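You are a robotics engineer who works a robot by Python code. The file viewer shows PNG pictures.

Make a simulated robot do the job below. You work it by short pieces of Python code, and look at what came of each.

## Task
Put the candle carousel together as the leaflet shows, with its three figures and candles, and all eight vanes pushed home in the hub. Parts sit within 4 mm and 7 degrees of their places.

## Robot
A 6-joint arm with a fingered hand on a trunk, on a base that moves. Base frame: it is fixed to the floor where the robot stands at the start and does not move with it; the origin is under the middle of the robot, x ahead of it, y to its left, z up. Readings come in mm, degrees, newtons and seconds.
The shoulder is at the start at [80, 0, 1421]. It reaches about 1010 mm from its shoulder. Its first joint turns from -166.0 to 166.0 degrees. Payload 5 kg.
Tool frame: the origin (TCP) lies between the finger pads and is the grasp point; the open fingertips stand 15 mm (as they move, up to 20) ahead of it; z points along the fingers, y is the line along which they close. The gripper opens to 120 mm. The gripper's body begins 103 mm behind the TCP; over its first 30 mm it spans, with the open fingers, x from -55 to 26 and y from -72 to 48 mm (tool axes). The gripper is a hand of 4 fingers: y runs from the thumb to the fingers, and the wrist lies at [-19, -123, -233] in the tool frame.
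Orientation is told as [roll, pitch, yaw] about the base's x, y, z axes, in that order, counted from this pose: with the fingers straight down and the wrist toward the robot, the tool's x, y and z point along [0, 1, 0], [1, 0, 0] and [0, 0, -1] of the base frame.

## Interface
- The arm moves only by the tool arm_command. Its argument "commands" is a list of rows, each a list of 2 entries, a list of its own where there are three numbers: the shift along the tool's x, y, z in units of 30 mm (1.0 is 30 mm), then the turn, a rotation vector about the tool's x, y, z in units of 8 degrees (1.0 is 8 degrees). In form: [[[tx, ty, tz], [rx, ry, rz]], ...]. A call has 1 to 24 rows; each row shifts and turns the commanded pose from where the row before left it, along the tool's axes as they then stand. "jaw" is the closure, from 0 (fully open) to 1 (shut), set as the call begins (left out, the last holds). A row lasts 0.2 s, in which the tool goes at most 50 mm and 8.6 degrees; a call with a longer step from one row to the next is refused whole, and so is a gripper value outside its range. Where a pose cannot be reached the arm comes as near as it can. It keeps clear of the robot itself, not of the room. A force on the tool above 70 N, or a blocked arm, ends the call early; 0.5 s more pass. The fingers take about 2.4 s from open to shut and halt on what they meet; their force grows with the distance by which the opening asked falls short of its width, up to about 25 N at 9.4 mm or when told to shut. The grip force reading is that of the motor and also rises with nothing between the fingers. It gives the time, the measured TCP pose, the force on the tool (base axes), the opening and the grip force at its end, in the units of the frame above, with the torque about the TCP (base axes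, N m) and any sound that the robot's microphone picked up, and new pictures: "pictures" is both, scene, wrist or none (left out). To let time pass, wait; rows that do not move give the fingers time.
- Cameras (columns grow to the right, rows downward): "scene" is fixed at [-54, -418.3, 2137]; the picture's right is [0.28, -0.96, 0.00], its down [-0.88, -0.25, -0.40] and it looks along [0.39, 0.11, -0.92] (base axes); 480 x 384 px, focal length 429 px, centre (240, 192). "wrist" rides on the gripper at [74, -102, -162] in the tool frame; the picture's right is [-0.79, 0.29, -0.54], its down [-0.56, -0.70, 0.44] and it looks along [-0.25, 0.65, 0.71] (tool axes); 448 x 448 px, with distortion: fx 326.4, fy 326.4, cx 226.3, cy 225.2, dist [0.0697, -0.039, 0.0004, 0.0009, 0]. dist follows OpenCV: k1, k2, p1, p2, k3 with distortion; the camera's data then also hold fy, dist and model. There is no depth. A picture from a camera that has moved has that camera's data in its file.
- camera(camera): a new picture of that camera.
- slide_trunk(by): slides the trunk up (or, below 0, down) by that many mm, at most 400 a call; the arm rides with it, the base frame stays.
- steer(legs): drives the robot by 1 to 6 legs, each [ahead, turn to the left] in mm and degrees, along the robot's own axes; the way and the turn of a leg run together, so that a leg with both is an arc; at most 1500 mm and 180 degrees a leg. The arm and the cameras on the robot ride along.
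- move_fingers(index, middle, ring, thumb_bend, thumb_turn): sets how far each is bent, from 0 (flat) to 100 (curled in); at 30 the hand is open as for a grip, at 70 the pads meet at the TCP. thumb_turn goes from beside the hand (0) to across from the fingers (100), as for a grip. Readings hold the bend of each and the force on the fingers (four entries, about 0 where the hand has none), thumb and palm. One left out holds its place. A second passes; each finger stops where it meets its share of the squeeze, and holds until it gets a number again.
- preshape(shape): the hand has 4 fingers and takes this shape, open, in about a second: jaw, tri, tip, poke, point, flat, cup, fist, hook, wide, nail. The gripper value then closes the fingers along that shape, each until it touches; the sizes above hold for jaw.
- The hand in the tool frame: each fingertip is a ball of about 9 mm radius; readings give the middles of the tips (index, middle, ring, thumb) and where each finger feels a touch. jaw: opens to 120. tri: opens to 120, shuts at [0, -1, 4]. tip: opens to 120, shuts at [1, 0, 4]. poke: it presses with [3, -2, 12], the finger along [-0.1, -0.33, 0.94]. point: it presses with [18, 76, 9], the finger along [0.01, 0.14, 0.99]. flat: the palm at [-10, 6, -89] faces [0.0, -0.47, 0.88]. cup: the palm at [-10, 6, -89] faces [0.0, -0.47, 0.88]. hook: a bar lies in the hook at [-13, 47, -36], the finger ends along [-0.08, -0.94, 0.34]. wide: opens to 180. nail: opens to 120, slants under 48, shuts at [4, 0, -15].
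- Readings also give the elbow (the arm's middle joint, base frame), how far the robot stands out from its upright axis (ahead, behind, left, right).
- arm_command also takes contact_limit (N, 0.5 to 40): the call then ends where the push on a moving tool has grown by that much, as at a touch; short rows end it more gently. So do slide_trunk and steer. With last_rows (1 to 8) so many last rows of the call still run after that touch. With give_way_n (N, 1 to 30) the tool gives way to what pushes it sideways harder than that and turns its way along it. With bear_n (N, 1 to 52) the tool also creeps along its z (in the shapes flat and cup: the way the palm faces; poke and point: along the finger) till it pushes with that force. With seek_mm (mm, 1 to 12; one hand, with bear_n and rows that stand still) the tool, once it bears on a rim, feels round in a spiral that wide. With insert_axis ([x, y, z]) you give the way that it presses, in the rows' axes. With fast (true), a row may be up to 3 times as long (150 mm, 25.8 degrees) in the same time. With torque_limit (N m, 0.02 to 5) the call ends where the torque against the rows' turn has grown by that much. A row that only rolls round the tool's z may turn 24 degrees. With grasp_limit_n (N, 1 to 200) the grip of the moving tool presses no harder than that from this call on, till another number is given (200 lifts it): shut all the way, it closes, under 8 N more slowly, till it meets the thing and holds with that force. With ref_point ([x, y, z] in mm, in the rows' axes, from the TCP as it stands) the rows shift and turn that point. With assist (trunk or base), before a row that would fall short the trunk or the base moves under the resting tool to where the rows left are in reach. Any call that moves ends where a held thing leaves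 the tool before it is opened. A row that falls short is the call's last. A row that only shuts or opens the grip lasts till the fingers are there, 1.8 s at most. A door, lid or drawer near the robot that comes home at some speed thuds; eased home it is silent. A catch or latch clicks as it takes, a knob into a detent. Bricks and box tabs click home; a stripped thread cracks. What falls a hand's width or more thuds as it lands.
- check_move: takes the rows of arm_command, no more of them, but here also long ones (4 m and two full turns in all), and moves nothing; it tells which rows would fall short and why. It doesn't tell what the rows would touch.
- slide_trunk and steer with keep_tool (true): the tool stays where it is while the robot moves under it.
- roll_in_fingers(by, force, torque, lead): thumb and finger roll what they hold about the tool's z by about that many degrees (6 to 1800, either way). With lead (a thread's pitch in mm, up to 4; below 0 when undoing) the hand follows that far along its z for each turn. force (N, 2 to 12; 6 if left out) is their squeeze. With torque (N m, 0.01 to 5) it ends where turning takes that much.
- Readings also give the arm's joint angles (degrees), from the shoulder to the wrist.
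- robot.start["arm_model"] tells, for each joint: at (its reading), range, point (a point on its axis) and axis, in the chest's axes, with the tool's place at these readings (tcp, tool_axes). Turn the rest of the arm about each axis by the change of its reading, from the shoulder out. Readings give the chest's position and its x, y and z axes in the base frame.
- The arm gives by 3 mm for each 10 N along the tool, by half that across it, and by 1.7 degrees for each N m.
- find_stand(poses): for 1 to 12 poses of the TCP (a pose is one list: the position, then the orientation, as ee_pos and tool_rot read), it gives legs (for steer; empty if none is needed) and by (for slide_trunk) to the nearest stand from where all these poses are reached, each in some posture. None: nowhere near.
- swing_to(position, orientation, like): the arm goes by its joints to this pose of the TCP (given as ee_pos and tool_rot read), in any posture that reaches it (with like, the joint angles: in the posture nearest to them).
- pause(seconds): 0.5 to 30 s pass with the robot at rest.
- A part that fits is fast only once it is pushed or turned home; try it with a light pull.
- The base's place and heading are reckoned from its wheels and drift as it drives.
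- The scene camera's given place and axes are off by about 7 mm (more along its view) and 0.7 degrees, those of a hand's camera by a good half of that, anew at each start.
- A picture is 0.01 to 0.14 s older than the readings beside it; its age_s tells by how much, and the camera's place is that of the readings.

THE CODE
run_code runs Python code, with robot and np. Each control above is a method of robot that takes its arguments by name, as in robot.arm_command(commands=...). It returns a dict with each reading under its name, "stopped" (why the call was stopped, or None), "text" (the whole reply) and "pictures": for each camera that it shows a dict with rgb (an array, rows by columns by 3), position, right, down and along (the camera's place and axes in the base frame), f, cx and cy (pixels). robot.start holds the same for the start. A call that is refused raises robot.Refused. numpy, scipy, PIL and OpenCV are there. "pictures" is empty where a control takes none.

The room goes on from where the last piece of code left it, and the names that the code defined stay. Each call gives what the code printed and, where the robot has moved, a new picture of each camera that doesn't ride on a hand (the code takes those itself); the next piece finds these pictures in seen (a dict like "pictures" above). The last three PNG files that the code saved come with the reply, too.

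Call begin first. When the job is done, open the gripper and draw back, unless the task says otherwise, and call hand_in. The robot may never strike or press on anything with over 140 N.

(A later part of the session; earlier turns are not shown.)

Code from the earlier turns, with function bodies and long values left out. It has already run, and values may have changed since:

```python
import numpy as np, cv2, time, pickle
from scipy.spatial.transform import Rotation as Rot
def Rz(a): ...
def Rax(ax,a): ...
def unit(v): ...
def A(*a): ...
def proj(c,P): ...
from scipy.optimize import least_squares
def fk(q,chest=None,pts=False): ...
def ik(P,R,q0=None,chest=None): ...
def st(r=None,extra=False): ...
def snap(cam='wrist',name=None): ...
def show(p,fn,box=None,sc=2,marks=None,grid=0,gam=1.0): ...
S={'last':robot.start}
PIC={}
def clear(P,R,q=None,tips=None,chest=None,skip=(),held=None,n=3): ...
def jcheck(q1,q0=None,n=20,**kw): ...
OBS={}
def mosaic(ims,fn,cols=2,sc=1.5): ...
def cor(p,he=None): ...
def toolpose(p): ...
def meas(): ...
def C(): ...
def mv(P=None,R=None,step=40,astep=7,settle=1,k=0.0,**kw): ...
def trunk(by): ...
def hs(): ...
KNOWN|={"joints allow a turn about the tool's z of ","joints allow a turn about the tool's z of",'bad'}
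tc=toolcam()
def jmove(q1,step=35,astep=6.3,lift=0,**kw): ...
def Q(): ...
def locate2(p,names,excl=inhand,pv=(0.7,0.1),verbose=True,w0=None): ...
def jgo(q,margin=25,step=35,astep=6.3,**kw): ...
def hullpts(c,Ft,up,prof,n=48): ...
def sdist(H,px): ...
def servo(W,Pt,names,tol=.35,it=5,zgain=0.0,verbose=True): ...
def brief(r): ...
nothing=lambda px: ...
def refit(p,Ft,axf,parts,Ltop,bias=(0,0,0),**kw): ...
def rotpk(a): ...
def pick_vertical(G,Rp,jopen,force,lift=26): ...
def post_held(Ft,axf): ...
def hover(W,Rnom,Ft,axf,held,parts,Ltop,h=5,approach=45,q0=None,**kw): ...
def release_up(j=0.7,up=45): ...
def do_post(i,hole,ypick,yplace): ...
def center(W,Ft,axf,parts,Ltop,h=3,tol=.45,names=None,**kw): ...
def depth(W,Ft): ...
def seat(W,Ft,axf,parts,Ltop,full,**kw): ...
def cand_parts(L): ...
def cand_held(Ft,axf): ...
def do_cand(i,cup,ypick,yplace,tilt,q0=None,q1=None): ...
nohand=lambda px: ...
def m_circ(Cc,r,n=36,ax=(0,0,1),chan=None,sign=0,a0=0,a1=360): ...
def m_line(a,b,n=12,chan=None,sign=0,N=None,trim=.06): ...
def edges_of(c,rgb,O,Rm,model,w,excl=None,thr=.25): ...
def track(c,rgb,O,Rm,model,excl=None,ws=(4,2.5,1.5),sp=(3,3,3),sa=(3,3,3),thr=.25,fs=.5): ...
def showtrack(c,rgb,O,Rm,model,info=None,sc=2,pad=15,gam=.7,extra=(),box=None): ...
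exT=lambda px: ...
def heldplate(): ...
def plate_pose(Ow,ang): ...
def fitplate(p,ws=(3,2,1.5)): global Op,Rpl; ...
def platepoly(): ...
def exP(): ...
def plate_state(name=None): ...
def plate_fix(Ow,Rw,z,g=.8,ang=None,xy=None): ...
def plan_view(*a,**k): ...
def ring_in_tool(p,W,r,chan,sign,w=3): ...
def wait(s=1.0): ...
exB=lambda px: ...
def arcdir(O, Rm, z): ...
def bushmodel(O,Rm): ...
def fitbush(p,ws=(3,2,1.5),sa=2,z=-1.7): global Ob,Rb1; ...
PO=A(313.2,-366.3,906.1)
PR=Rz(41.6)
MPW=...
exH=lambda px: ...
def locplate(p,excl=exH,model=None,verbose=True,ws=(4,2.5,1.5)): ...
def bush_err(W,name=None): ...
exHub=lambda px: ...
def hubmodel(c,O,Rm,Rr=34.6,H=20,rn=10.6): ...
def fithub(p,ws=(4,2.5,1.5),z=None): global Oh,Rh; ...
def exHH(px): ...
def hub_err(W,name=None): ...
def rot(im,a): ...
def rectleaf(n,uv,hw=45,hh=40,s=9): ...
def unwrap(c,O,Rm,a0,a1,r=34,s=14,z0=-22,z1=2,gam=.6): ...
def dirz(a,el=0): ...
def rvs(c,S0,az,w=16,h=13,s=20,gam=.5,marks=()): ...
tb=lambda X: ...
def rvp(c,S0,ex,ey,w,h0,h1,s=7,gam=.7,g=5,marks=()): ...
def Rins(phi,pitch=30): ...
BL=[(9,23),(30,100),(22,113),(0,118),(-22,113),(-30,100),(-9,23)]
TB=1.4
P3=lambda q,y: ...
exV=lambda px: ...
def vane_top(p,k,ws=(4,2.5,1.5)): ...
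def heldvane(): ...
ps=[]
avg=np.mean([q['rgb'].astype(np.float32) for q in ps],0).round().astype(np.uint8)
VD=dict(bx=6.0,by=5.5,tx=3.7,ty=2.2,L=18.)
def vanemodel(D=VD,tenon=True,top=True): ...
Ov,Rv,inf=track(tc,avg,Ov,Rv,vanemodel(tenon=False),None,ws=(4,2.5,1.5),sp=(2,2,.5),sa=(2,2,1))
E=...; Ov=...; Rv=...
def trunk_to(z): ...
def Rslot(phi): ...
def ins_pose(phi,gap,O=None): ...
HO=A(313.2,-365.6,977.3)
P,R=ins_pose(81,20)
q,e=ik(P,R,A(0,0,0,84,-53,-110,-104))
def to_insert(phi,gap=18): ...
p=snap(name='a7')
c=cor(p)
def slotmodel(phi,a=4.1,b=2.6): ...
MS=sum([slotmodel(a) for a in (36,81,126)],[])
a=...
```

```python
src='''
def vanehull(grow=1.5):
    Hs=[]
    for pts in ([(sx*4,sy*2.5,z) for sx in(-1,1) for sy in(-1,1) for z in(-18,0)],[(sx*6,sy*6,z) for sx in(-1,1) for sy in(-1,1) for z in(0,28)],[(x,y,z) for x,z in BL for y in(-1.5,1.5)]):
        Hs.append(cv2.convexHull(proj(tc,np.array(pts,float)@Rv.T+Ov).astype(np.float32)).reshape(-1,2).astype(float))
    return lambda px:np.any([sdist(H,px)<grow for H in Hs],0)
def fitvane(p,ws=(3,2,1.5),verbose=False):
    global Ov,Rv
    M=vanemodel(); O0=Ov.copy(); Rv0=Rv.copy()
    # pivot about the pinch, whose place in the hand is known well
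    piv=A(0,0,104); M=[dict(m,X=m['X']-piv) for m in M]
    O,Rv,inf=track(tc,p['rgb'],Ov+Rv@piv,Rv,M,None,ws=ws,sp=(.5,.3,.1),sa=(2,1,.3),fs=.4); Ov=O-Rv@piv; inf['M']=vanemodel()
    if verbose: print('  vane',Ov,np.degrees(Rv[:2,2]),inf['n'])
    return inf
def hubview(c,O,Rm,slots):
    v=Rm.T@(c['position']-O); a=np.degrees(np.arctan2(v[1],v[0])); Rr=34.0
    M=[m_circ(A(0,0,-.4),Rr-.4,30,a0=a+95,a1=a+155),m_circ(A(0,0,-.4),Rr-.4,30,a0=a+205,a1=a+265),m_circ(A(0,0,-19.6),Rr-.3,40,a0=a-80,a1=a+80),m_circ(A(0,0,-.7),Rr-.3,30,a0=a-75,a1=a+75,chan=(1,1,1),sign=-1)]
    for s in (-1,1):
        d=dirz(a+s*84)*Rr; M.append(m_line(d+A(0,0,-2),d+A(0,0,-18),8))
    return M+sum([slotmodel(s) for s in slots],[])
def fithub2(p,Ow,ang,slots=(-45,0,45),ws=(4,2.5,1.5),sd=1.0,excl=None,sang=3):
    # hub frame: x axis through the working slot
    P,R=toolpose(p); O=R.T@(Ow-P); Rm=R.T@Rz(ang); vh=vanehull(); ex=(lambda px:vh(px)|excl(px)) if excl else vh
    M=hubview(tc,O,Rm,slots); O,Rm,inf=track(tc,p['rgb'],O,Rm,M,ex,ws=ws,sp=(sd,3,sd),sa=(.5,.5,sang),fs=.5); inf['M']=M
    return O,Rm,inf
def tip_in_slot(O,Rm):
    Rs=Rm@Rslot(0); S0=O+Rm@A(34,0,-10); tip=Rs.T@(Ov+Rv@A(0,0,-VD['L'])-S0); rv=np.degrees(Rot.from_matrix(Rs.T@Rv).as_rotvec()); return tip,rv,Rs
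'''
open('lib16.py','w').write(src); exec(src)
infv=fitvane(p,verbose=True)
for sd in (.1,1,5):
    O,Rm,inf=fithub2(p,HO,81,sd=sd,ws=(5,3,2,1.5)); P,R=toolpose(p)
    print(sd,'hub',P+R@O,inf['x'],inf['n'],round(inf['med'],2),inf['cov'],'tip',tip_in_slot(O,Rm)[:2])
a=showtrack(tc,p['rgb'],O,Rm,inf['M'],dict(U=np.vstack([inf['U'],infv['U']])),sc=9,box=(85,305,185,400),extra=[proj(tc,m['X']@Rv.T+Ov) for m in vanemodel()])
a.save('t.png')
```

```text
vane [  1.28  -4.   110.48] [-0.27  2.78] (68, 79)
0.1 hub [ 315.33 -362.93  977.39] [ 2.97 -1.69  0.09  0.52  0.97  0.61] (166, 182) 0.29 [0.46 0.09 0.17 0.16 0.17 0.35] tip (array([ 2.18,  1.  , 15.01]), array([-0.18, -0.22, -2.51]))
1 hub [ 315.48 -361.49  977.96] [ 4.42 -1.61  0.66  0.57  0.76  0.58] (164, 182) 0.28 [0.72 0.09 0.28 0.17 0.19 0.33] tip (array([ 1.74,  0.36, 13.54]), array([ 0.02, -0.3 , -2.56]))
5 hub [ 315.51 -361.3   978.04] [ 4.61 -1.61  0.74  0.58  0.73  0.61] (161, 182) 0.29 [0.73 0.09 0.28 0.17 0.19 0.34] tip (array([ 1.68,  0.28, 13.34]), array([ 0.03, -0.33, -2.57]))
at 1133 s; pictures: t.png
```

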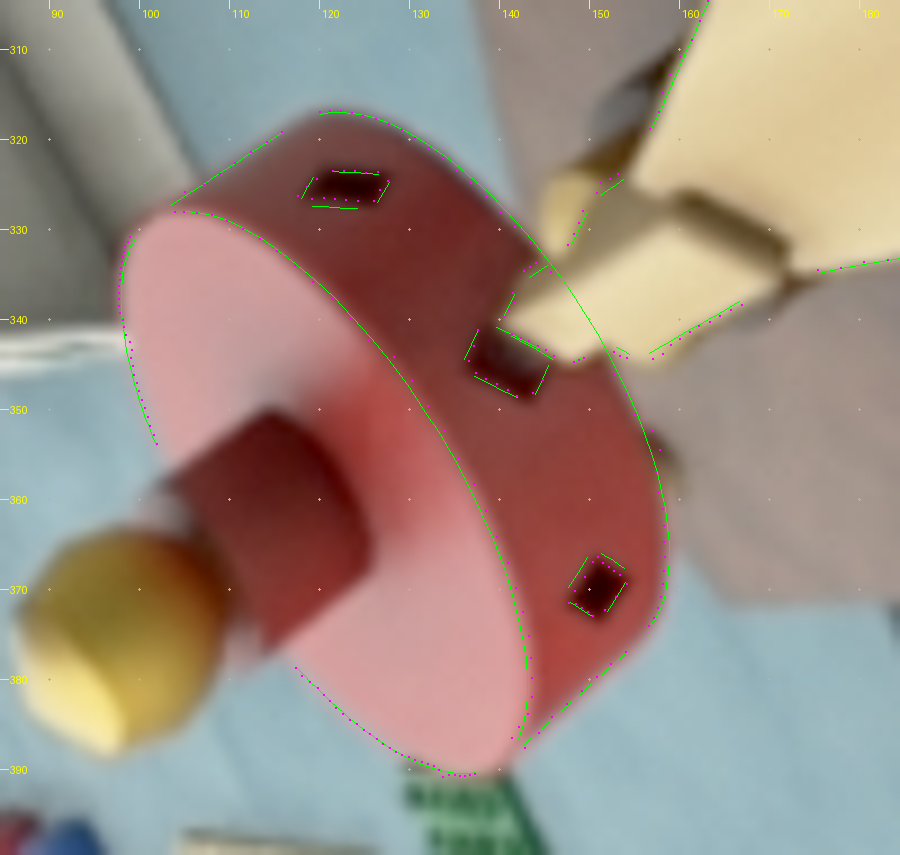

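```python
s15=open('lib15.py').read().replace("np.sqrt(rgb.astype(np.float32)/255)*255","(rgb.astype(np.float32)/255)**GAM*255")
GAM=1.0; exec(s15)
def fitdims(rgb,O,Rm,D0):
    D=dict(D0); keys=list(D)
    for it in range(3):
        M0=vanemodel(D); E=edges_of(tc,rgb,O,Rm,M0,2.0 if it else 2.5)
        idx=[[int(np.argmin(np.linalg.norm(m['X']-x,axis=1))) for x in e[0]] for m,e in zip(M0,E)]
        def f(x):
            Dx=dict(zip(keys,x[6:])); O2=O+Rm@x[:3]; R2=Rm@Rot.from_rotvec(np.radians(x[3:6])).as_matrix()
            return np.r_[np.concatenate([((np.atleast_2d(proj(tc,m['X'][i]@R2.T+O2))-e[1])*e[2]).sum(1)/.2 for m,i,e in zip(vanemodel(Dx),idx,E) if len(i)]),x[:3]/A(2,2,.01),x[3:6]/A(2,2,.02),(x[6:]-A(5.5,5.5,3.8,2.3,17.3))/A(.5,1,.5,.5,5)]
        s=least_squares(f,np.r_[np.zeros(6),[D[k] for k in keys]],loss='cauchy'); x=s.x
        O=O+Rm@x[:3]; Rm=Rm@Rot.from_rotvec(np.radians(x[3:6])).as_matrix(); D.update(zip(keys,map(float,x[6:])))
    print(O,np.degrees(Rm[:2,2]),np.degrees(Rm[1,0]),{k:round(v,2) for k,v in D.items()},'tip',O+Rm@A(0,0,-D['L']),np.median(abs(s.fun))*.2); return O,Rm,D
Rv_=Rax([1,0,0],2)@np.diag([1,-1,-1.]); Rv_=Rz(-1.0)@Rv_
for GAM in (.5,1.0,1.5,2.2):
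    print(GAM); fitdims(avg,A(.8,-3.4,110.3),Rv_,VD); fitdims(p['rgb'],A(.8,-3.4,110.3),Rv_,VD)
GAM=1.0
```

```text
0.5
[  0.53  -2.9  110.32] [0.03 1.49] -1.0114958751876573 {'bx': 4.77, 'by': 6.06, 'tx': 3.86, 'ty': 2.48, 'L': 18.85} tip [  0.52  -3.39 129.16] 0.08100866322749203
[  1.57  -4.35 110.27] [-0.49  2.86] -0.9697953270182073 {'bx': 5.29, 'by': 5.78, 'tx': 4.07, 'ty': 2.71, 'L': 14.92} tip [  1.7   -5.1  125.17] 0.11395310387947416
1.0
[  0.67  -3.15 110.31] [-0.04  1.63] -1.0075130074451175 {'bx': 5.0, 'by': 5.87, 'tx': 3.93, 'ty': 2.49, 'L': 18.28} tip [  0.69  -3.67 128.58] 0.053670417747425786
[  1.51  -4.24 110.27] [-0.49  2.8 ] -0.9658851640426466 {'bx': 5.34, 'by': 5.69, 'tx': 3.83, 'ty': 2.8, 'L': 14.47} tip [  1.63  -4.95 124.73] 0.09748630464465263
1.5
[  0.83  -3.38 110.3 ] [-0.14  1.76] -1.0026566121061962 {'bx': 5.19, 'by': 5.73, 'tx': 3.96, 'ty': 2.51, 'L': 17.66} tip [  0.88  -3.92 127.95] 0.025690644449553043
[  1.54  -4.08 110.28] [-0.59  2.58] -0.9628149657670299 {'bx': 5.36, 'by': 5.71, 'tx': 2.91, 'ty': 4.1, 'L': 11.28} tip [  1.66  -4.59 121.55] 0.09570453169673684
2.2
[  1.06  -3.73 110.29] [-0.28  1.97] -0.9980401319490537 {'bx': 5.53, 'by': 5.39, 'tx': 4.03, 'ty': 2.53, 'L': 16.74} tip [  1.14  -4.3  127.02] 0.03678132188543279
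[  1.57  -4.01 110.27] [-0.66  2.56] -0.966575991994256 {'bx': 5.37, 'by': 5.67, 'tx': 3.32, 'ty': 3.51, 'L': 12.61} tip [  1.71  -4.57 122.87] 0.11670389503873609
at 1133 s; pictures: none, as the robot has not moved
```

```python
GAM=1.5; Ov,Rv,D=fitdims(avg,A(.8,-3.4,110.3),Rv_,VD); VD.update(D); GAM=1.0
def fitvane(p,ws=(3,2,1.5),verbose=False):
    global Ov,Rv,GAM
    M=vanemodel(); M=M[:8]+M[8:]*3; piv=A(0,0,104); M=[dict(m,X=m['X']-piv) for m in M]; GAM=1.5
    O,Rv,inf=track(tc,p['rgb'],Ov+Rv@piv,Rv,M,None,ws=ws,sp=(.3,.2,.02),sa=(2,1,.02),fs=.4,thr=.2); Ov=O-Rv@piv; GAM=1.0
    if verbose: print('  vane',Ov,np.degrees(Rv[:2,2]),'tip',Ov+Rv@A(0,0,-VD['L']),inf['n'])
    return inf
MPI=MPW[:6]+[m_circ(Rz(a)@A(84,0,6),4.0,14,chan=(1,1,0),sign=-1) for a in (0,120)]
def locplate2(p,excl,ws=(4,2.5,1.5)):
    P,R=toolpose(p); O=R.T@(PO-P); Rm=R.T@PR
    O2,Rm2,inf=track(tc,p['rgb'],O,Rm,MPI,excl,ws=ws,sp=(1,1,1),sa=(.1,.1,.2),fs=.7)
    R2=PR@Rm2.T; P2=PO-R2@O2; return P2,R2,inf,(O2,Rm2)
infv=fitvane(p,verbose=True)
O,Rm,inf=fithub2(p,HO,81,sd=.3,ws=(5,3,2,1.5))
def exAll(O,Rm):
    vh=vanehull(2); H=hullpts(tc,O,Rm[:,2],[(-20,35),(0,35)]); H2=hullpts(tc,O,Rm[:,2],[(-72,18),(-20,14)])
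    return lambda px:exH(px)|vh(px)|(sdist(H,px)<2)|(sdist(H2,px)<2)
P2,R2,infp,(Op2,Rp2)=locplate2(p,exAll(O,Rm)); P,R=toolpose(p); print('plate',infp['x'],infp['n'],infp['cov'],'dP',P2-P)
print('hub via plate',P2+R2@O)
showtrack(tc,p['rgb'],Op2,Rp2,MPI,infp,sc=6,box=(110,220,270,385)).save('t.png')
```

```text
[  0.83  -3.38 110.3 ] [-0.14  1.76] -1.0026566121061962 {'bx': 5.19, 'by': 5.73, 'tx': 3.96, 'ty': 2.51, 'L': 17.66} tip [  0.88  -3.92 127.95] 0.025690644449553043
  vane [  1.05  -3.48 110.3 ] [-0.19  1.9 ] tip [  1.11  -4.06 127.95] (92, 109)
plate [ 1.86  0.22  0.18 -0.05  0.03 -0.  ] (54, 56) [0.64 0.44 0.34 0.11 0.1  0.16] dP [-1.23 -1.46 -0.01]
hub via plate [ 314.4  -361.65  978.24]
at 1133 s; pictures: t.png
```

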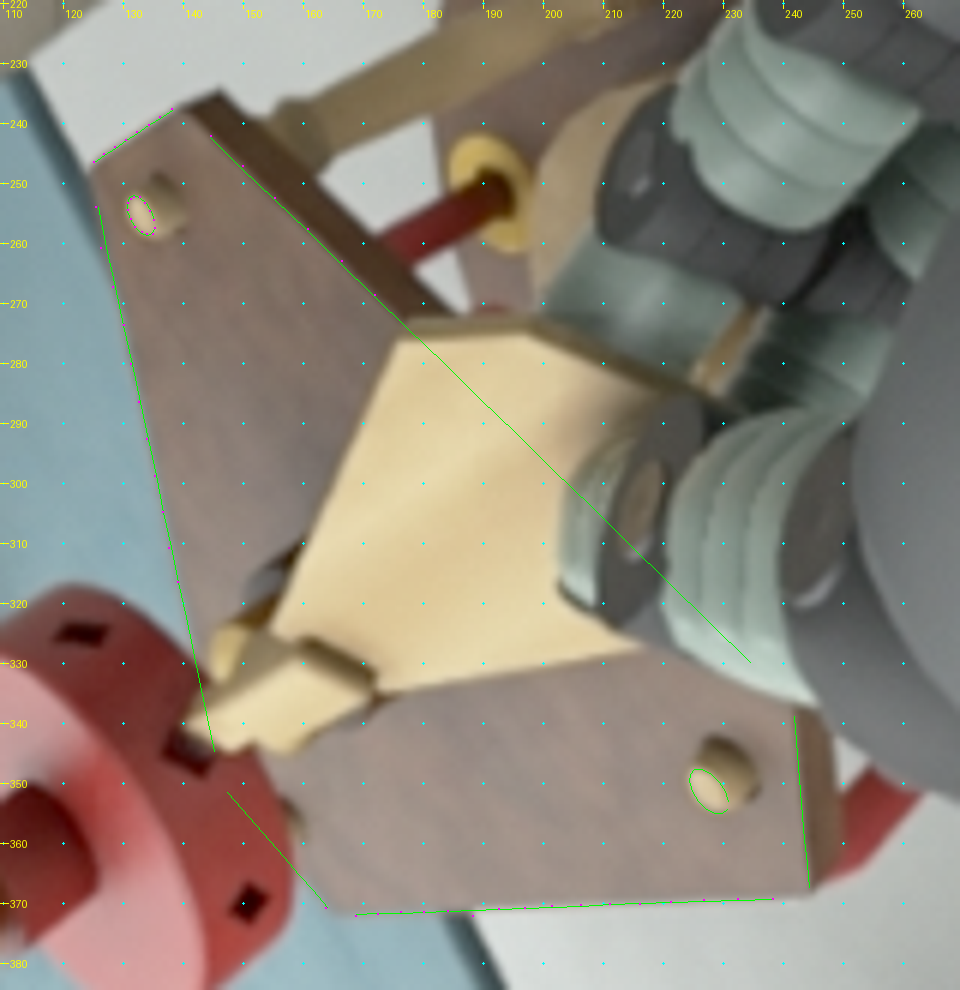

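```python
HO=A(313.3,-366.0,976.3); HANG=81.5; KS=[]
def measure(name=None,slots=(-45,0,45),excl=None,verbose=True,ws=(3,2,1.5),vane=True):
    global HANG,HOF
    p=snap(name=name)
    infv=fitvane(p) if vane else None
    P,R=toolpose(p)
    O,Rm,inf=fithub2(p,HOF,HANG,slots,ws=ws,sd=2,excl=excl)
    HOF=P+R@O; Rw=R@Rm; HANG=np.degrees(np.arctan2(Rw[1,0],Rw[0,0]))
    tip0,rv,Rs=tip_in_slot(O,Rm)
    ex=exAll(O,Rm); P2,R2,infp,_=locplate2(p,(lambda px:ex(px)|excl(px)) if excl else ex)
    cam=P2+R2@tc['position']; v=R2@(O-tc['position']); w=HO-cam; r=dirz(HANG)
    # scale about the camera so that the hub has its known height and lies over the plate's middle
    a=A(v[2]/.35,v@r/.9); b=A(w[2]/.35,w@r/.9); k=a@b/(a@a)
    S0=tc['position']+k*(O+Rm@A(34,0,-10)-tc['position']); tip=Rs.T@(Ov+Rv@A(0,0,-VD['L'])-S0)
    M=dict(p=p,tip=tip,rv=rv,Rs=Rs,S0=S0,O=O,Rm=Rm,inf=inf,infv=infv,k=k,hub=cam+k*v)
    if verbose: print(' tip',tip,'rot',rv,'ang %.1f k %.4f'%(HANG,k),'hub',M['hub'],'n',inf['n'],infp['n'],infv['n'] if vane else '','Ov',Ov)
    return M
def shot(M,sc=7):
    u=proj(tc,M['S0']); U=np.vstack([M['inf']['U']]+([M['infv']['U']] if M['infv'] else []))
    return showtrack(tc,M['p']['rgb'],M['O'],M['Rm'],M['inf']['M'],dict(U=U),sc=sc,box=(u[0]-45,u[1]-35,u[0]+40,u[1]+45),extra=[proj(tc,m['X']@Rv.T+Ov) for m in vanemodel()])
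def raw(M,sc=12,h=22):
    u=proj(tc,M['S0']); return show(M['p'],None,box=(u[0]-h,u[1]-h,u[0]+h,u[1]+h),sc=sc,gam=.6)
def step_to(M,gap,g=.85,rot=0,off=(0,0),**kw):
    P,R=C(); d=M['Rs']@A((off[0]-M['tip'][0])*g,(off[1]-M['tip'][1])*g,gap-M['tip'][2]); tipt=Ov+Rv@A(0,0,-VD['L'])
    dR=Rot.from_rotvec(M['Rs']@np.radians(-M['rv']*rot*A(1,1,.5))).as_matrix(); Rn=R@dR
    return mv(P+R@(tipt+d)-Rn@tipt,Rn,**{**dict(step=2,astep=1,settle=2),**kw})
HOF=A(315.5,-361.5,978)
M=measure(ws=(4,2.5,1.5))
step_to(M,11,rot=.7); M=measure()
step_to(M,7,contact_limit=1.5); M=measure()
step_to(M,4.5,contact_limit=1.5); M=measure('a8')
mosaic([shot(M),raw(M)],'t.png',sc=1)
```

```text
tip [ 2.39  0.34 16.31] rot [-0.39 -0.07 -0.97] ang 81.2 k 1.0149 hub [ 313.83 -366.53  976.49] n (174, 183) (54, 56) (92, 107) Ov [  1.03  -3.46 110.3 ]
 tip [ 0.64 -0.95 11.24] rot [-0.33 -0.04 -0.99] ang 81.3 k 1.0146 hub [ 313.72 -366.57  976.51] n (171, 182) (56, 56) (88, 109) Ov [  0.94  -3.47 110.3 ]
 tip [-0.79 -0.13  7.45] rot [-0.24 -0.21 -0.99] ang 81.4 k 1.0162 hub [ 313.86 -366.67  976.54] n (167, 180) (54, 55) (95, 109) Ov [  1.1   -3.52 110.29]
 tip [ 3.5  -1.47  4.15] rot [-0.72 -1.89 -0.84] ang 81.3 k 1.0161 hub [ 313.75 -366.78  976.58] n (153, 178) (53, 55) (98, 111) Ov [  3.62  -2.31 110.28]
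at 1136 s; pictures: scene, t.png
```

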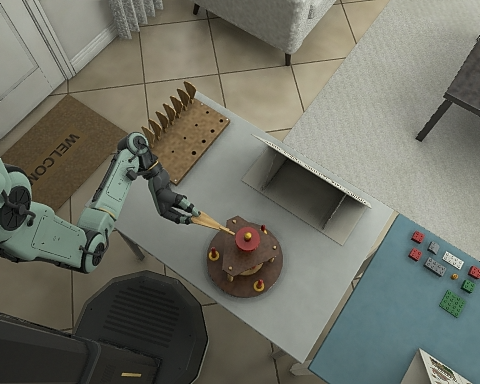

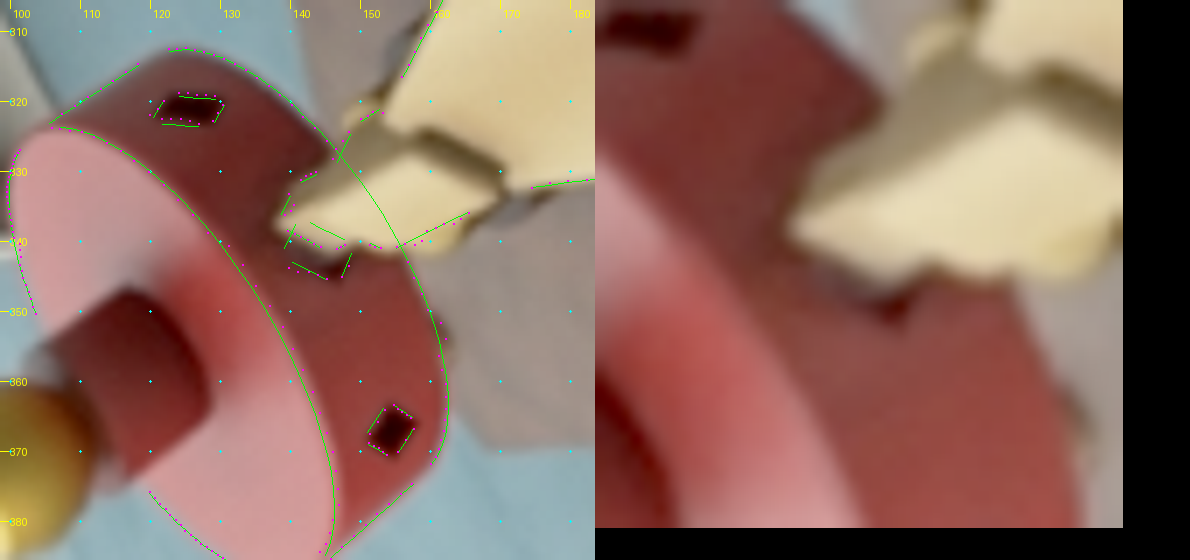

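```python
hs()
for i in range(6):
    step_to(M,3.5,contact_limit=1.5); M=measure()
    if np.abs(M['tip'][:2]).max()<.35: break
mosaic([shot(M),raw(M)],'t.png',sc=1)
```

```text
w 1.5 ff 11.9 tips [10.9, 7.6, 4.6] [-11.6, 8.1, 4.0] [0.0, -10.3, 2.4] fF [5.6, 3.9, 0.1, 0.0, 9.4, 0.0] F [1.0, 0.3, 0.1] M [-0.02, 0.0, -0.01] [('mean force', [0.33, -0.21, 0.02]), ('touch', [[11.1, -0.7, 2.9], [-12.0, 1.3, 3.6], None, [0.9, -2.6, 3.1]])]
 tip [ 1.58 -0.56  3.57] rot [-0.87 -2.38 -0.9 ] ang 81.2 k 1.0163 hub [ 313.82 -366.68  976.54] n (155, 173) (53, 54) (99, 111) Ov [  4.28  -2.   110.26]
 tip [-3.92  0.93  2.26] rot [-0.79 -0.44 -0.95] ang 81.2 k 1.0147 hub [ 313.6  -366.55  976.5 ] n (167, 177) (52, 54) (100, 106) Ov [  0.81  -2.9  110.32]
 tip [-1.74  0.17  4.23] rot [-0.82  0.33 -0.83] ang 81.2 k 1.0190 hub [ 313.93 -366.84  976.6 ] n (159, 178) (53, 55) (95, 106) Ov [ -0.14  -2.71 110.32]
 tip [-0.56  0.06  3.07] rot [-1.13 -0.1  -0.83] ang 81.9 k 1.0174 hub [ 314.13 -366.67  976.52] n (161, 173) (54, 55) (97, 107) Ov [ -0.18  -2.71 110.32]
 tip [-0.43 -0.47  3.91] rot [-1.01  0.06 -0.85] ang 81.7 k 1.0158 hub [ 313.56 -366.73  976.58] n (158, 176) (53, 55) (93, 107) Ov [ -0.23  -2.64 110.32]
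 tip [0.37 0.49 4.33] rot [-1.03  0.18 -0.89] ang 81.5 k 1.0192 hub [ 313.88 -366.77  976.57] n (156, 170) (54, 55) (94, 107) Ov [ -0.22  -2.63 110.32]
at 1141 s; pictures: scene, t.png
```

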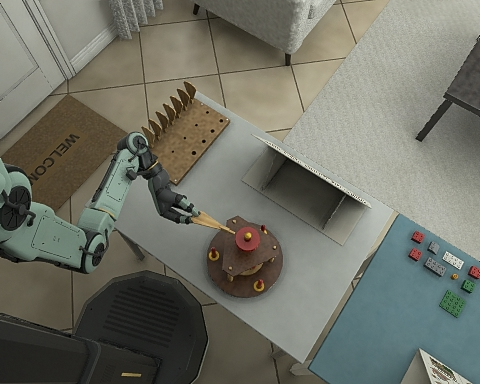

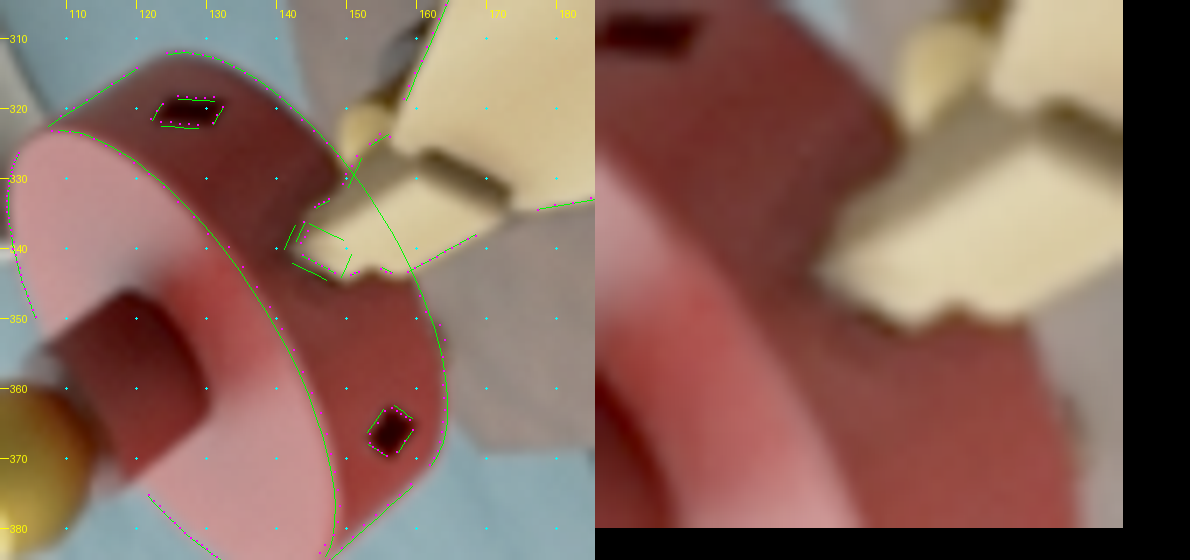

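```python
r=step_to(M,-5,g=.5,step=1,contact_limit=1.5); hs(); M=measure('a9')
mosaic([shot(M),raw(M)],'t.png',sc=1)
```

```text
w 1.1 ff 12.0 tips [11.2, 7.0, 4.4] [-11.2, 8.3, 4.0] [0.0, -10.3, 2.4] fF [5.5, 4.2, 0.0, 0.0, 9.5, 0.0] F [-0.3, 0.4, -0.1] M [0.0, 0.0, -0.02] [('mean force', [0.13, 0.08, -0.24]), ('touch', [[10.9, -0.5, 3.8], [-11.9, 0.8, 4.6], None, [1.0, -2.6, 3.1]])]
 tip [-1.55 -1.99 -5.73] rot [-2.3   0.8  -0.67] ang 81.9 k 1.0150 hub [ 313.73 -366.9   976.62] n (147, 169) (51, 53) (89, 106) Ov [ -1.72  -1.27 110.3 ]
at 1144 s; pictures: scene, t.png
```

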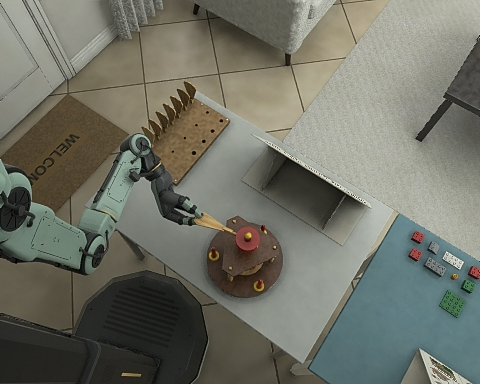

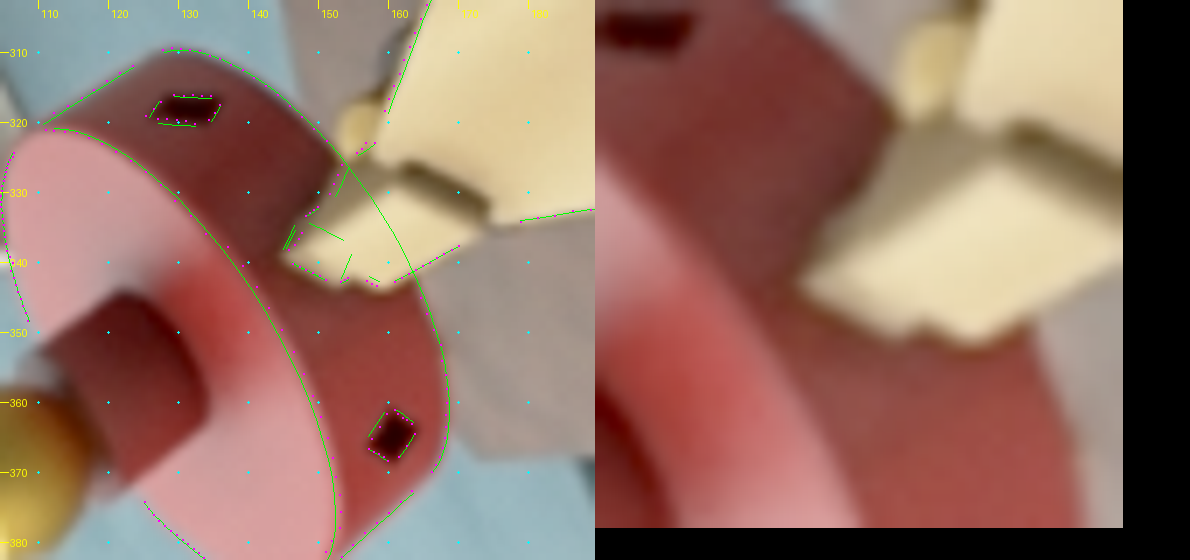

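```python
def fitvane(p,ws=(3,2,1.5),verbose=False,tenon=True):
    global Ov,Rv,GAM
    M=vanemodel(); M=M[:8]+(M[8:]*3 if tenon else []); piv=A(0,0,104); M=[dict(m,X=m['X']-piv) for m in M]; GAM=1.5
    O,Rv,inf=track(tc,p['rgb'],Ov+Rv@piv,Rv,M,None,ws=ws,sp=(.3,.2,.02),sa=(2,1,.02),fs=.4,thr=.2); Ov=O-Rv@piv; GAM=1.0
    if verbose: print('  vane',Ov,np.degrees(Rv[:2,2]),'tip',Ov+Rv@A(0,0,-VD['L']),inf['n'])
    return inf
fitvane(M['p'],tenon=False,verbose=True); fitvane(M['p'],tenon=False,verbose=True)
def push(d,lim,step=.8):
    r=mv(C()[0]-dirz(HANG)*d,step=step,settle=2,contact_limit=lim); w=wait(.5); Fm=np.array(w['mean force'])
    print('  push',d,'stopped' if r['stopped'] else '','Frad %.2f Ftan %.2f Fz %.2f'%(Fm@dirz(HANG),Fm@dirz(HANG+90),Fm[2]),[(k,r[k]) for k in r if k not in KNOWN and k not in('touch','mean force') and not k.startswith('stopped')]); return r
for i in range(4):
    r=push(3,3); M=measure(vane=False)
    if r['stopped']: break
mosaic([shot(M),raw(M)],'t.png',sc=1)
```

```text
vane [ -0.95  -2.11 110.31] [0.8 0.7] tip [ -1.2   -2.33 127.96] (55, 55)
  vane [ -0.72  -2.84 110.28] [0.62 1.94] tip [ -0.91  -3.43 127.93] (55, 60)
  push 3  Frad -0.16 Ftan 0.34 Fz 0.21 []
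 tip [-0.5  -0.03 -8.7 ] rot [-0.33  0.06 -0.69] ang 81.8 k 1.0152 hub [ 313.7  -366.8   976.59] n (149, 169) (51, 53)  Ov [ -0.72  -2.84 110.28]
  push 3  Frad 0.08 Ftan -0.02 Fz -0.54 []
 tip [ -2.04   0.27 -11.38] rot [-0.63 -2.4  -1.06] ang 84.1 k 1.0148 hub [ 313.3  -366.58  976.52] n (151, 169) (49, 53)  Ov [ -0.72  -2.84 110.28]
  push 3  Frad -0.12 Ftan 0.20 Fz -0.39 []
 tip [ -2.19   0.53 -13.22] rot [-1.99 -2.9  -0.78] ang 85.1 k 1.0148 hub [ 313.24 -366.83  976.62] n (156, 169) (50, 52)  Ov [ -0.72  -2.84 110.28]
  push 3  Frad 0.36 Ftan -0.21 Fz 0.07 []
 tip [ -2.01  -0.23 -16.43] rot [-1.51 -2.09 -0.72] ang 84.3 k 1.0136 hub [ 313.07 -366.98  976.68] n (155, 167) (52, 53)  Ov [ -0.72  -2.84 110.28]
at 1152 s; pictures: scene, t.png
```

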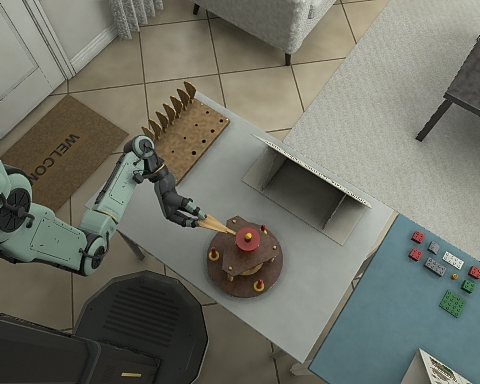

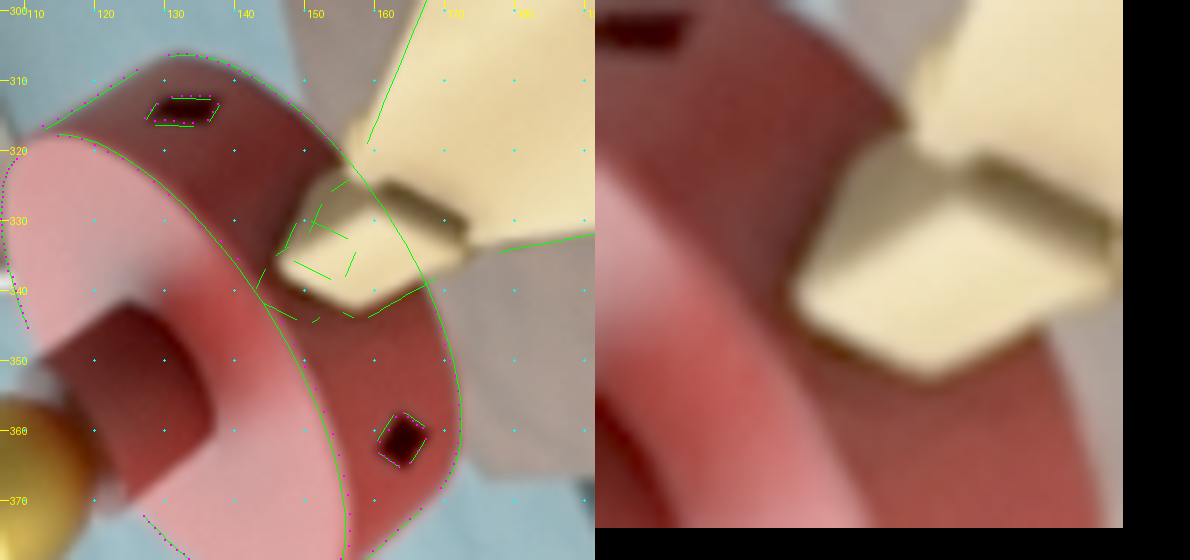

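```python
for i in range(4):
    r=push(2,3,step=.6); M=measure(vane=False)
    if r['stopped']: print(r['text'][-500:]); break
fitvane(M['p'],tenon=False,verbose=True)
mosaic([shot(M),raw(M)],'t.png',sc=1)
```

```text
push 2  Frad 0.01 Ftan -0.09 Fz 0.44 []
 tip [ -1.91  -0.37 -18.34] rot [-1.15 -1.68 -0.71] ang 83.7 k 1.0145 hub [ 312.99 -367.1   976.73] n (152, 166) (51, 53)  Ov [ -0.72  -2.84 110.28]
  push 2  Frad 0.43 Ftan 0.29 Fz -0.26 []
 tip [ -2.1   -0.98 -19.74] rot [-0.84 -1.53 -0.68] ang 83.5 k 1.0119 hub [ 312.72 -367.02  976.71] n (153, 166) (51, 53)  Ov [ -0.72  -2.84 110.28]
  push 2  Frad 0.06 Ftan -0.10 Fz -0.22 []
 tip [ -2.45  -0.87 -19.62] rot [-0.33 -1.33 -0.71] ang 83.0 k 1.0125 hub [ 312.89 -367.04  976.71] n (155, 167) (52, 53)  Ov [ -0.72  -2.84 110.28]
  push 2  Frad 0.96 Ftan 0.24 Fz 0.18 []
 tip [ -2.23  -0.86 -20.97] rot [ 0.4  -1.58 -0.67] ang 82.9 k 1.0083 hub [ 312.72 -366.83  976.64] n (151, 167) (51, 52)  Ov [ -0.72  -2.84 110.28]
  vane [  0.81  -3.01 110.27] [-0.28  2.43] tip [  0.89  -3.76 127.91] (56, 62)
at 1159 s; pictures: scene, t.png
```

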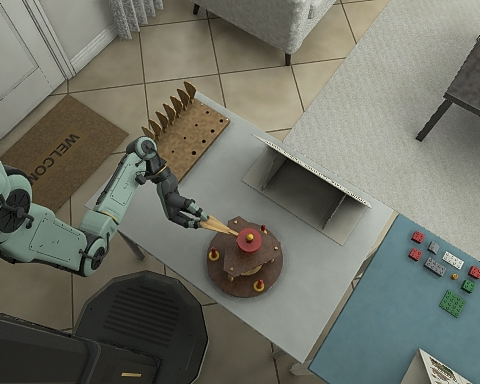

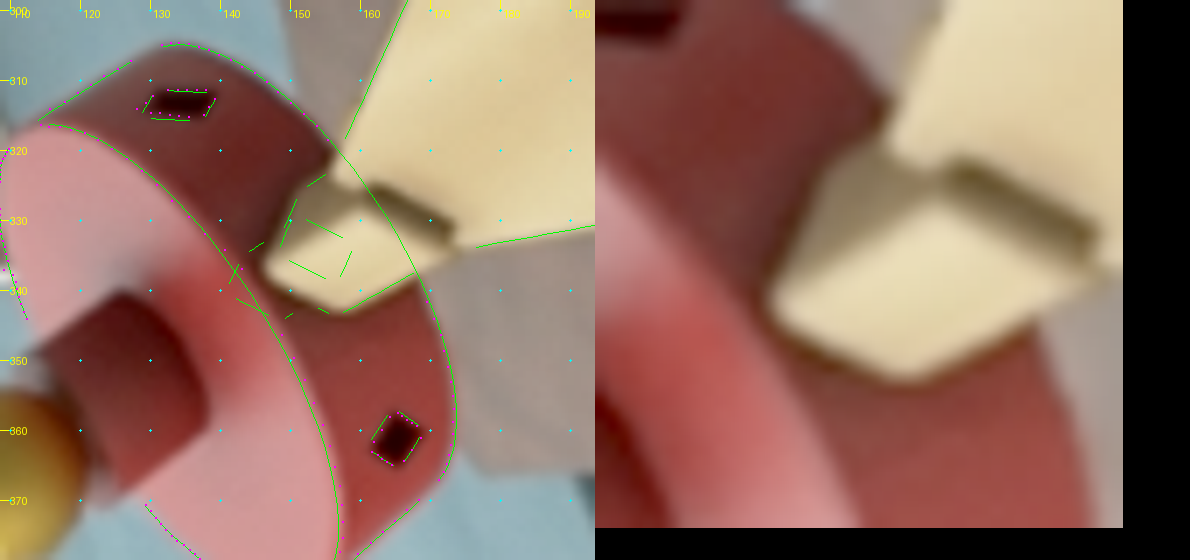

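```python
def rel_meas():
    # block's shoulder relative to the slot mouth at a fixed hub scale
    M=measure(vane=False,verbose=False); fitvane(M['p'],tenon=False)
    S0=tc['position']+1.0155*(M['O']+M['Rm']@A(34,0,-10)-tc['position']); sh=M['Rs'].T@(Ov-S0)
    u=proj(tc,Ov)-proj(tc,M['O']+M['Rm']@A(34,0,-10))
    print('   shoulder',sh,'px',u,'k %.4f ang %.1f'%(M['k'],HANG),'TCP r %.1f'%((meas()[0]-HO)@dirz(HANG))); return M
M=rel_meas()
for i in range(4):
    r=push(1.2,3.5,step=.4); M=rel_meas()
    if r['stopped'] or np.array(S['last']['mean force'])@dirz(HANG)>3: break
print(r['text'])
mosaic([shot(M),raw(M)],'t.png',sc=1)
```

```text
shoulder [-0.72 -0.11 -1.2 ] px [0.27 0.61] k 1.0081 ang 82.8 TCP r 139.5
  push 1.2  Frad 1.92 Ftan -0.01 Fz -0.12 []
   shoulder [-0.64  0.08 -1.16] px [0.13 0.79] k 1.0073 ang 83.4 TCP r 138.4
  push 1.2  Frad 3.11 Ftan -0.16 Fz 0.27 []
   shoulder [-0.82 -0.08 -1.67] px [0.14 0.82] k 1.0069 ang 82.1 TCP r 137.9
clock: 1162.2
ee_pos: [335.0, -229.7, 966.6]
tool_rot: [86.4, 61.4, 167.1]
force: [0.8, 3.4, -0.4]
mean force: [0.29, 3.3, -0.25]
moment: [0.0, -0.03, 0.03]
gripper_width: 0.0
finger_force: 11.7
shape: tri
bend: [70.0, 70.0, 100.0, 70.0, 100.0]
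finger forces: [5.4, 5.0, 0.0, 0.0, 10.5, 0.1]
fingertips: [[12.5, 7.1, 3.9], [-11.6, 7.7, 3.0], [-33.4, -4.9, -77.2], [0.0, -8.9, 2.6]]
touch: [[11.3, 1.9, 4.6], [-12.0, 1.1, 3.2], -, [1.3, -2.8, 3.6]]
joint angles: [2.5, -0.4, 0.0, 83.9, -51.3, -108.5, -103.4]
elbow: [115.7, 1.6, 1149.0]
joints allow a turn about the tool's z of: [60.0, -20.0]
trunk travel left (down, up): [-839.0, 1.0]
robot x, y, heading: [-3.3, -2.2, -0.3]
stands out: [503.0, 296.0, 338.0, 338.0]
chest position: [-0.2, -0.0, 1557.0]
chest axes: [[1.0, 0.0001, 0.0], [-0.0001, 1.0, -0.0004], [0.0, 0.0004, 1.0]]
at 1163 s; pictures: scene, t.png
```

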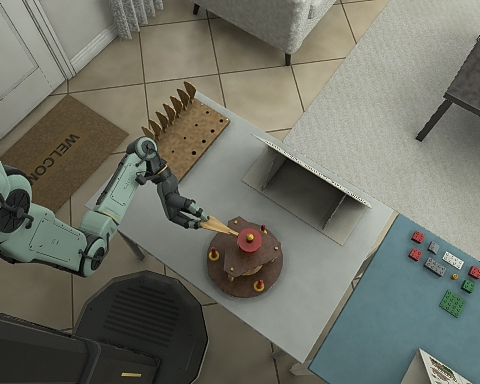

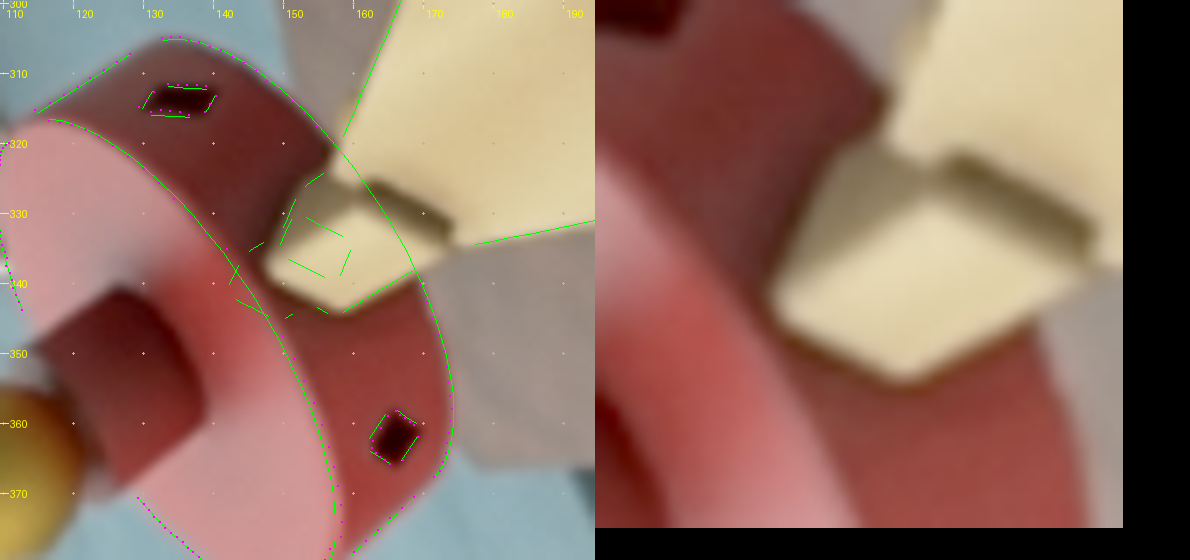

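```python
r=mv(C()[0]+dirz(HANG)*3.5,step=1,settle=2); wait(.5); M=rel_meas()
for i in range(7):
    r=push(-1.3,2.0,step=.45); M=rel_meas()
    if r['stopped'] or np.array(S['last']['mean force'])@dirz(HANG)<-1.3: break
mosaic([shot(M),raw(M)],'t.png',sc=1)
```

```text
shoulder [-0.71 -0.06 -1.56] px [0.07 0.78] k 1.0097 ang 82.8 TCP r 140.3
  push -1.3  Frad 0.08 Ftan -0.16 Fz -0.12 []
   shoulder [-0.66 -0.1  -1.43] px [0.08 0.68] k 1.0117 ang 82.8 TCP r 141.5
  push -1.3  Frad 0.16 Ftan -0.05 Fz 0.05 []
   shoulder [-0.41 -0.09 -1.39] px [-0.16  0.56] k 1.0122 ang 82.8 TCP r 142.8
  push -1.3  Frad -0.09 Ftan -0.46 Fz -0.30 []
   shoulder [-0.7   0.11 -0.59] px [0.4  0.66] k 1.0132 ang 83.2 TCP r 143.0
  push -1.3  Frad -0.23 Ftan -0.19 Fz -0.03 []
   shoulder [-0.67  0.06  0.56] px [0.9  0.24] k 1.0143 ang 83.1 TCP r 145.3
  push -1.3  Frad 0.06 Ftan 0.25 Fz -0.32 []
   shoulder [-0.79 -0.06  1.47] px [ 1.49 -0.14] k 1.0127 ang 83.2 TCP r 145.7
  push -1.3  Frad 0.14 Ftan 0.13 Fz 0.07 []
   shoulder [-0.71  0.08  2.58] px [ 1.82 -0.38] k 1.0138 ang 83.2 TCP r 146.7
  push -1.3  Frad -0.27 Ftan 0.19 Fz 0.01 []
   shoulder [-0.86  0.2   4.31] px [ 2.67 -0.74] k 1.0139 ang 83.3 TCP r 148.5
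at 1176 s; pictures: scene, t.png
```

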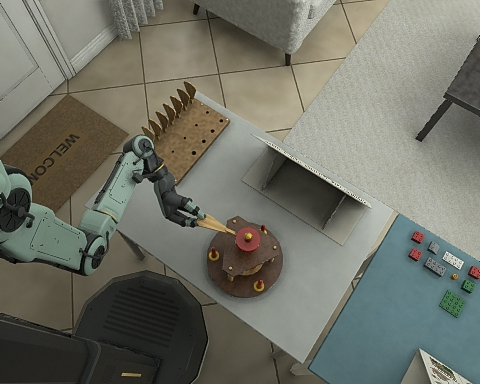

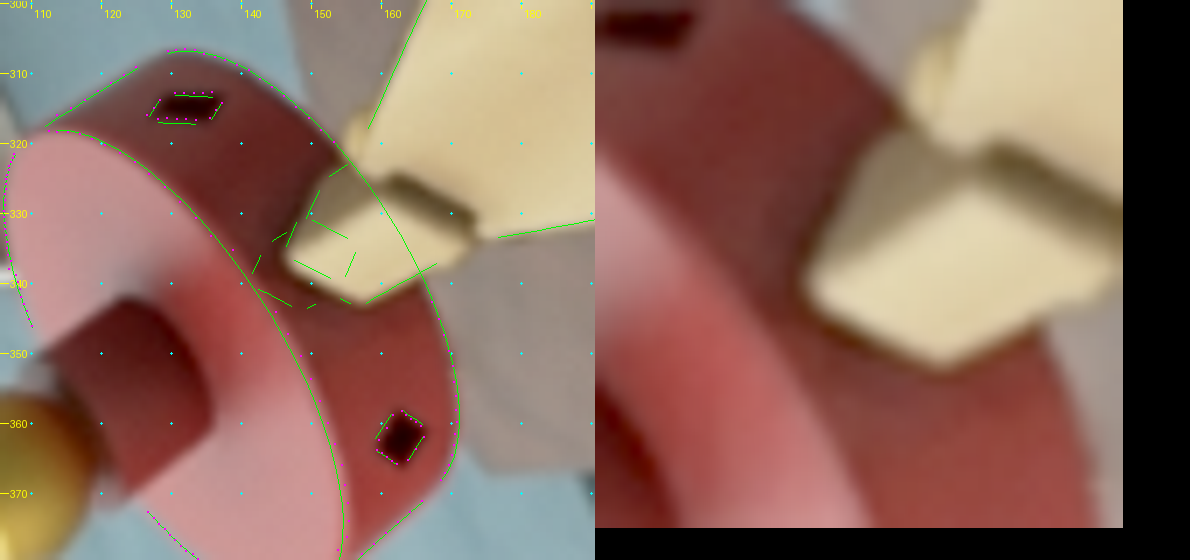

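```python
def Fr(): return float(np.array(S['last']['mean force'])@dirz(HANG))
r=push(8.5,3,step=.8); M=rel_meas()
for i in range(9):
    r=push(.9,6,step=.3); M=rel_meas()
    p=M['p']; c=locate2(p,['C3'],excl=exH,verbose=False); print('      cup C3 shift',c['P']-toolpose(p)[0],c['info'])
    if r['stopped'] or Fr()>4.8: break
print([k for k in r if k not in KNOWN])
mosaic([shot(M),raw(M)],'t.png',sc=1)
```

```text
push 8.5  Frad 0.50 Ftan -0.23 Fz 0.00 []
   shoulder [-0.81 -0.26 -1.61] px [0.25 0.62] k 1.0107 ang 82.7 TCP r 140.7
  push 0.9  Frad 0.60 Ftan 0.15 Fz -0.16 []
   shoulder [-0.77 -0.25 -1.47] px [0.27 0.56] k 1.0096 ang 82.8 TCP r 140.0
      cup C3 shift [-0. -0.  0.] {}
  push 0.9  Frad 0.70 Ftan -0.39 Fz 0.07 []
   shoulder [-0.84 -0.35 -1.85] px [0.24 0.6 ] k 1.0092 ang 82.8 TCP r 138.3
      cup C3 shift [0. 0. 0.] {}
  push 0.9  Frad 1.93 Ftan -0.32 Fz -0.18 []
   shoulder [-0.83 -0.28 -1.81] px [0.17 0.64] k 1.0074 ang 82.0 TCP r 137.7
      cup C3 shift [0. 0. 0.] {}
  push 0.9  Frad 3.06 Ftan -0.01 Fz -0.13 []
   shoulder [-0.74 -0.01 -1.5 ] px [0.09 0.8 ] k 1.0080 ang 81.9 TCP r 137.8
      cup C3 shift [0. 0. 0.] {}
  push 0.9  Frad 4.03 Ftan -0.30 Fz 0.04 []
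   shoulder [-0.84 -0.23 -1.88] px [0.12 0.71] k 1.0087 ang 81.7 TCP r 137.5
      cup C3 shift [ 0. -0. -0.] {}
  push 0.9  Frad 4.40 Ftan 0.01 Fz 0.42 []
   shoulder [-0.94 -0.36 -2.2 ] px [0.14 0.72] k 1.0072 ang 81.7 TCP r 137.4
      cup C3 shift [0. 0. 0.] {}
  push 0.9  Frad 4.16 Ftan -0.24 Fz 0.45 []
   shoulder [-0.69 -0.16 -1.99] px [-0.12  0.75] k 1.0077 ang 81.8 TCP r 136.2
      cup C3 shift [-0.  0.  0.] {}
  push 0.9  Frad 3.91 Ftan -0.15 Fz -0.27 []
   shoulder [-0.81 -0.29 -2.02] px [0.05 0.67] k 1.0075 ang 81.8 TCP r 134.8
      cup C3 shift [-0.  0.  0.] {}
  push 0.9  Frad 4.16 Ftan -0.23 Fz 0.30 []
   shoulder [-0.74 -0.2  -1.87] px [0.  0.7] k 1.0074 ang 81.7 TCP r 134.5
      cup C3 shift [ 0. -0.  0.] {}
['mean force', 'touch']
at 1195 s; pictures: scene, t.png
```

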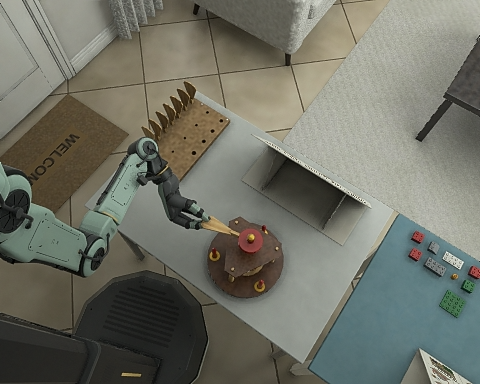

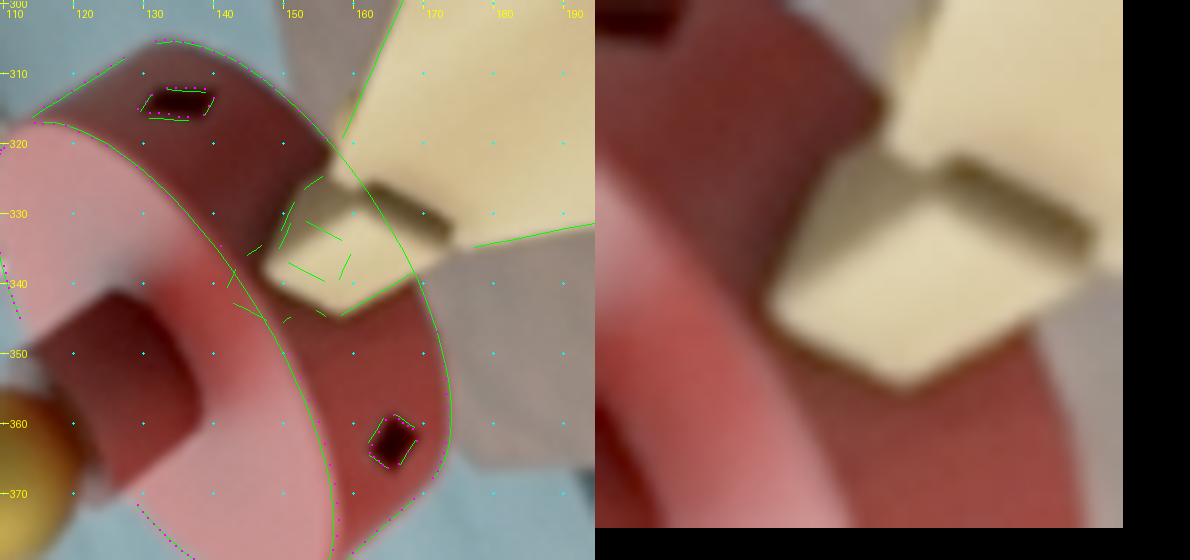

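```python
r=mv(C()[0]+dirz(HANG)*5,step=1,settle=2); wait(.5); M=rel_meas()
for i in range(5):
    r=push(-1.5,2.0,step=.5); M=rel_meas()
    if r['stopped'] or Fr()<-1.3: break
P,R=toolpose(M['p']); P2,R2,infp,_=locplate2(M['p'],exAll(M['O'],M['Rm']),ws=(6,4,2.5,1.5)); print('plate offset',P-P2,infp['n'])
```

```text
shoulder [-0.63 -0.14 -1.22] px [0.15 0.53] k 1.0078 ang 81.7 TCP r 137.0
  push -1.5  Frad -0.12 Ftan 0.37 Fz 0.00 []
   shoulder [-0.18 -0.02 -1.5 ] px [-0.5   0.51] k 1.0109 ang 82.0 TCP r 139.2
  push -1.5  Frad -0.22 Ftan -0.10 Fz 0.38 []
   shoulder [-0.29 -0.21 -1.44] px [-0.27  0.35] k 1.0107 ang 82.1 TCP r 139.5
  push -1.5  Frad 0.04 Ftan -0.04 Fz 0.05 []
   shoulder [-0.52 -0.13 -0.1 ] px [0.55 0.15] k 1.0111 ang 82.3 TCP r 141.7
  push -1.5  Frad 0.14 Ftan -0.09 Fz -0.05 []
   shoulder [-0.48  0.12  1.96] px [ 1.32 -0.21] k 1.0104 ang 82.2 TCP r 142.6
  push -1.5  Frad -0.16 Ftan 0.04 Fz -0.22 []
   shoulder [-0.44  0.19  2.94] px [ 1.69 -0.45] k 1.0106 ang 82.2 TCP r 144.3
plate offset [ 0.9  -0.51 -0.62] (50, 52)
at 1206 s; pictures: scene
```

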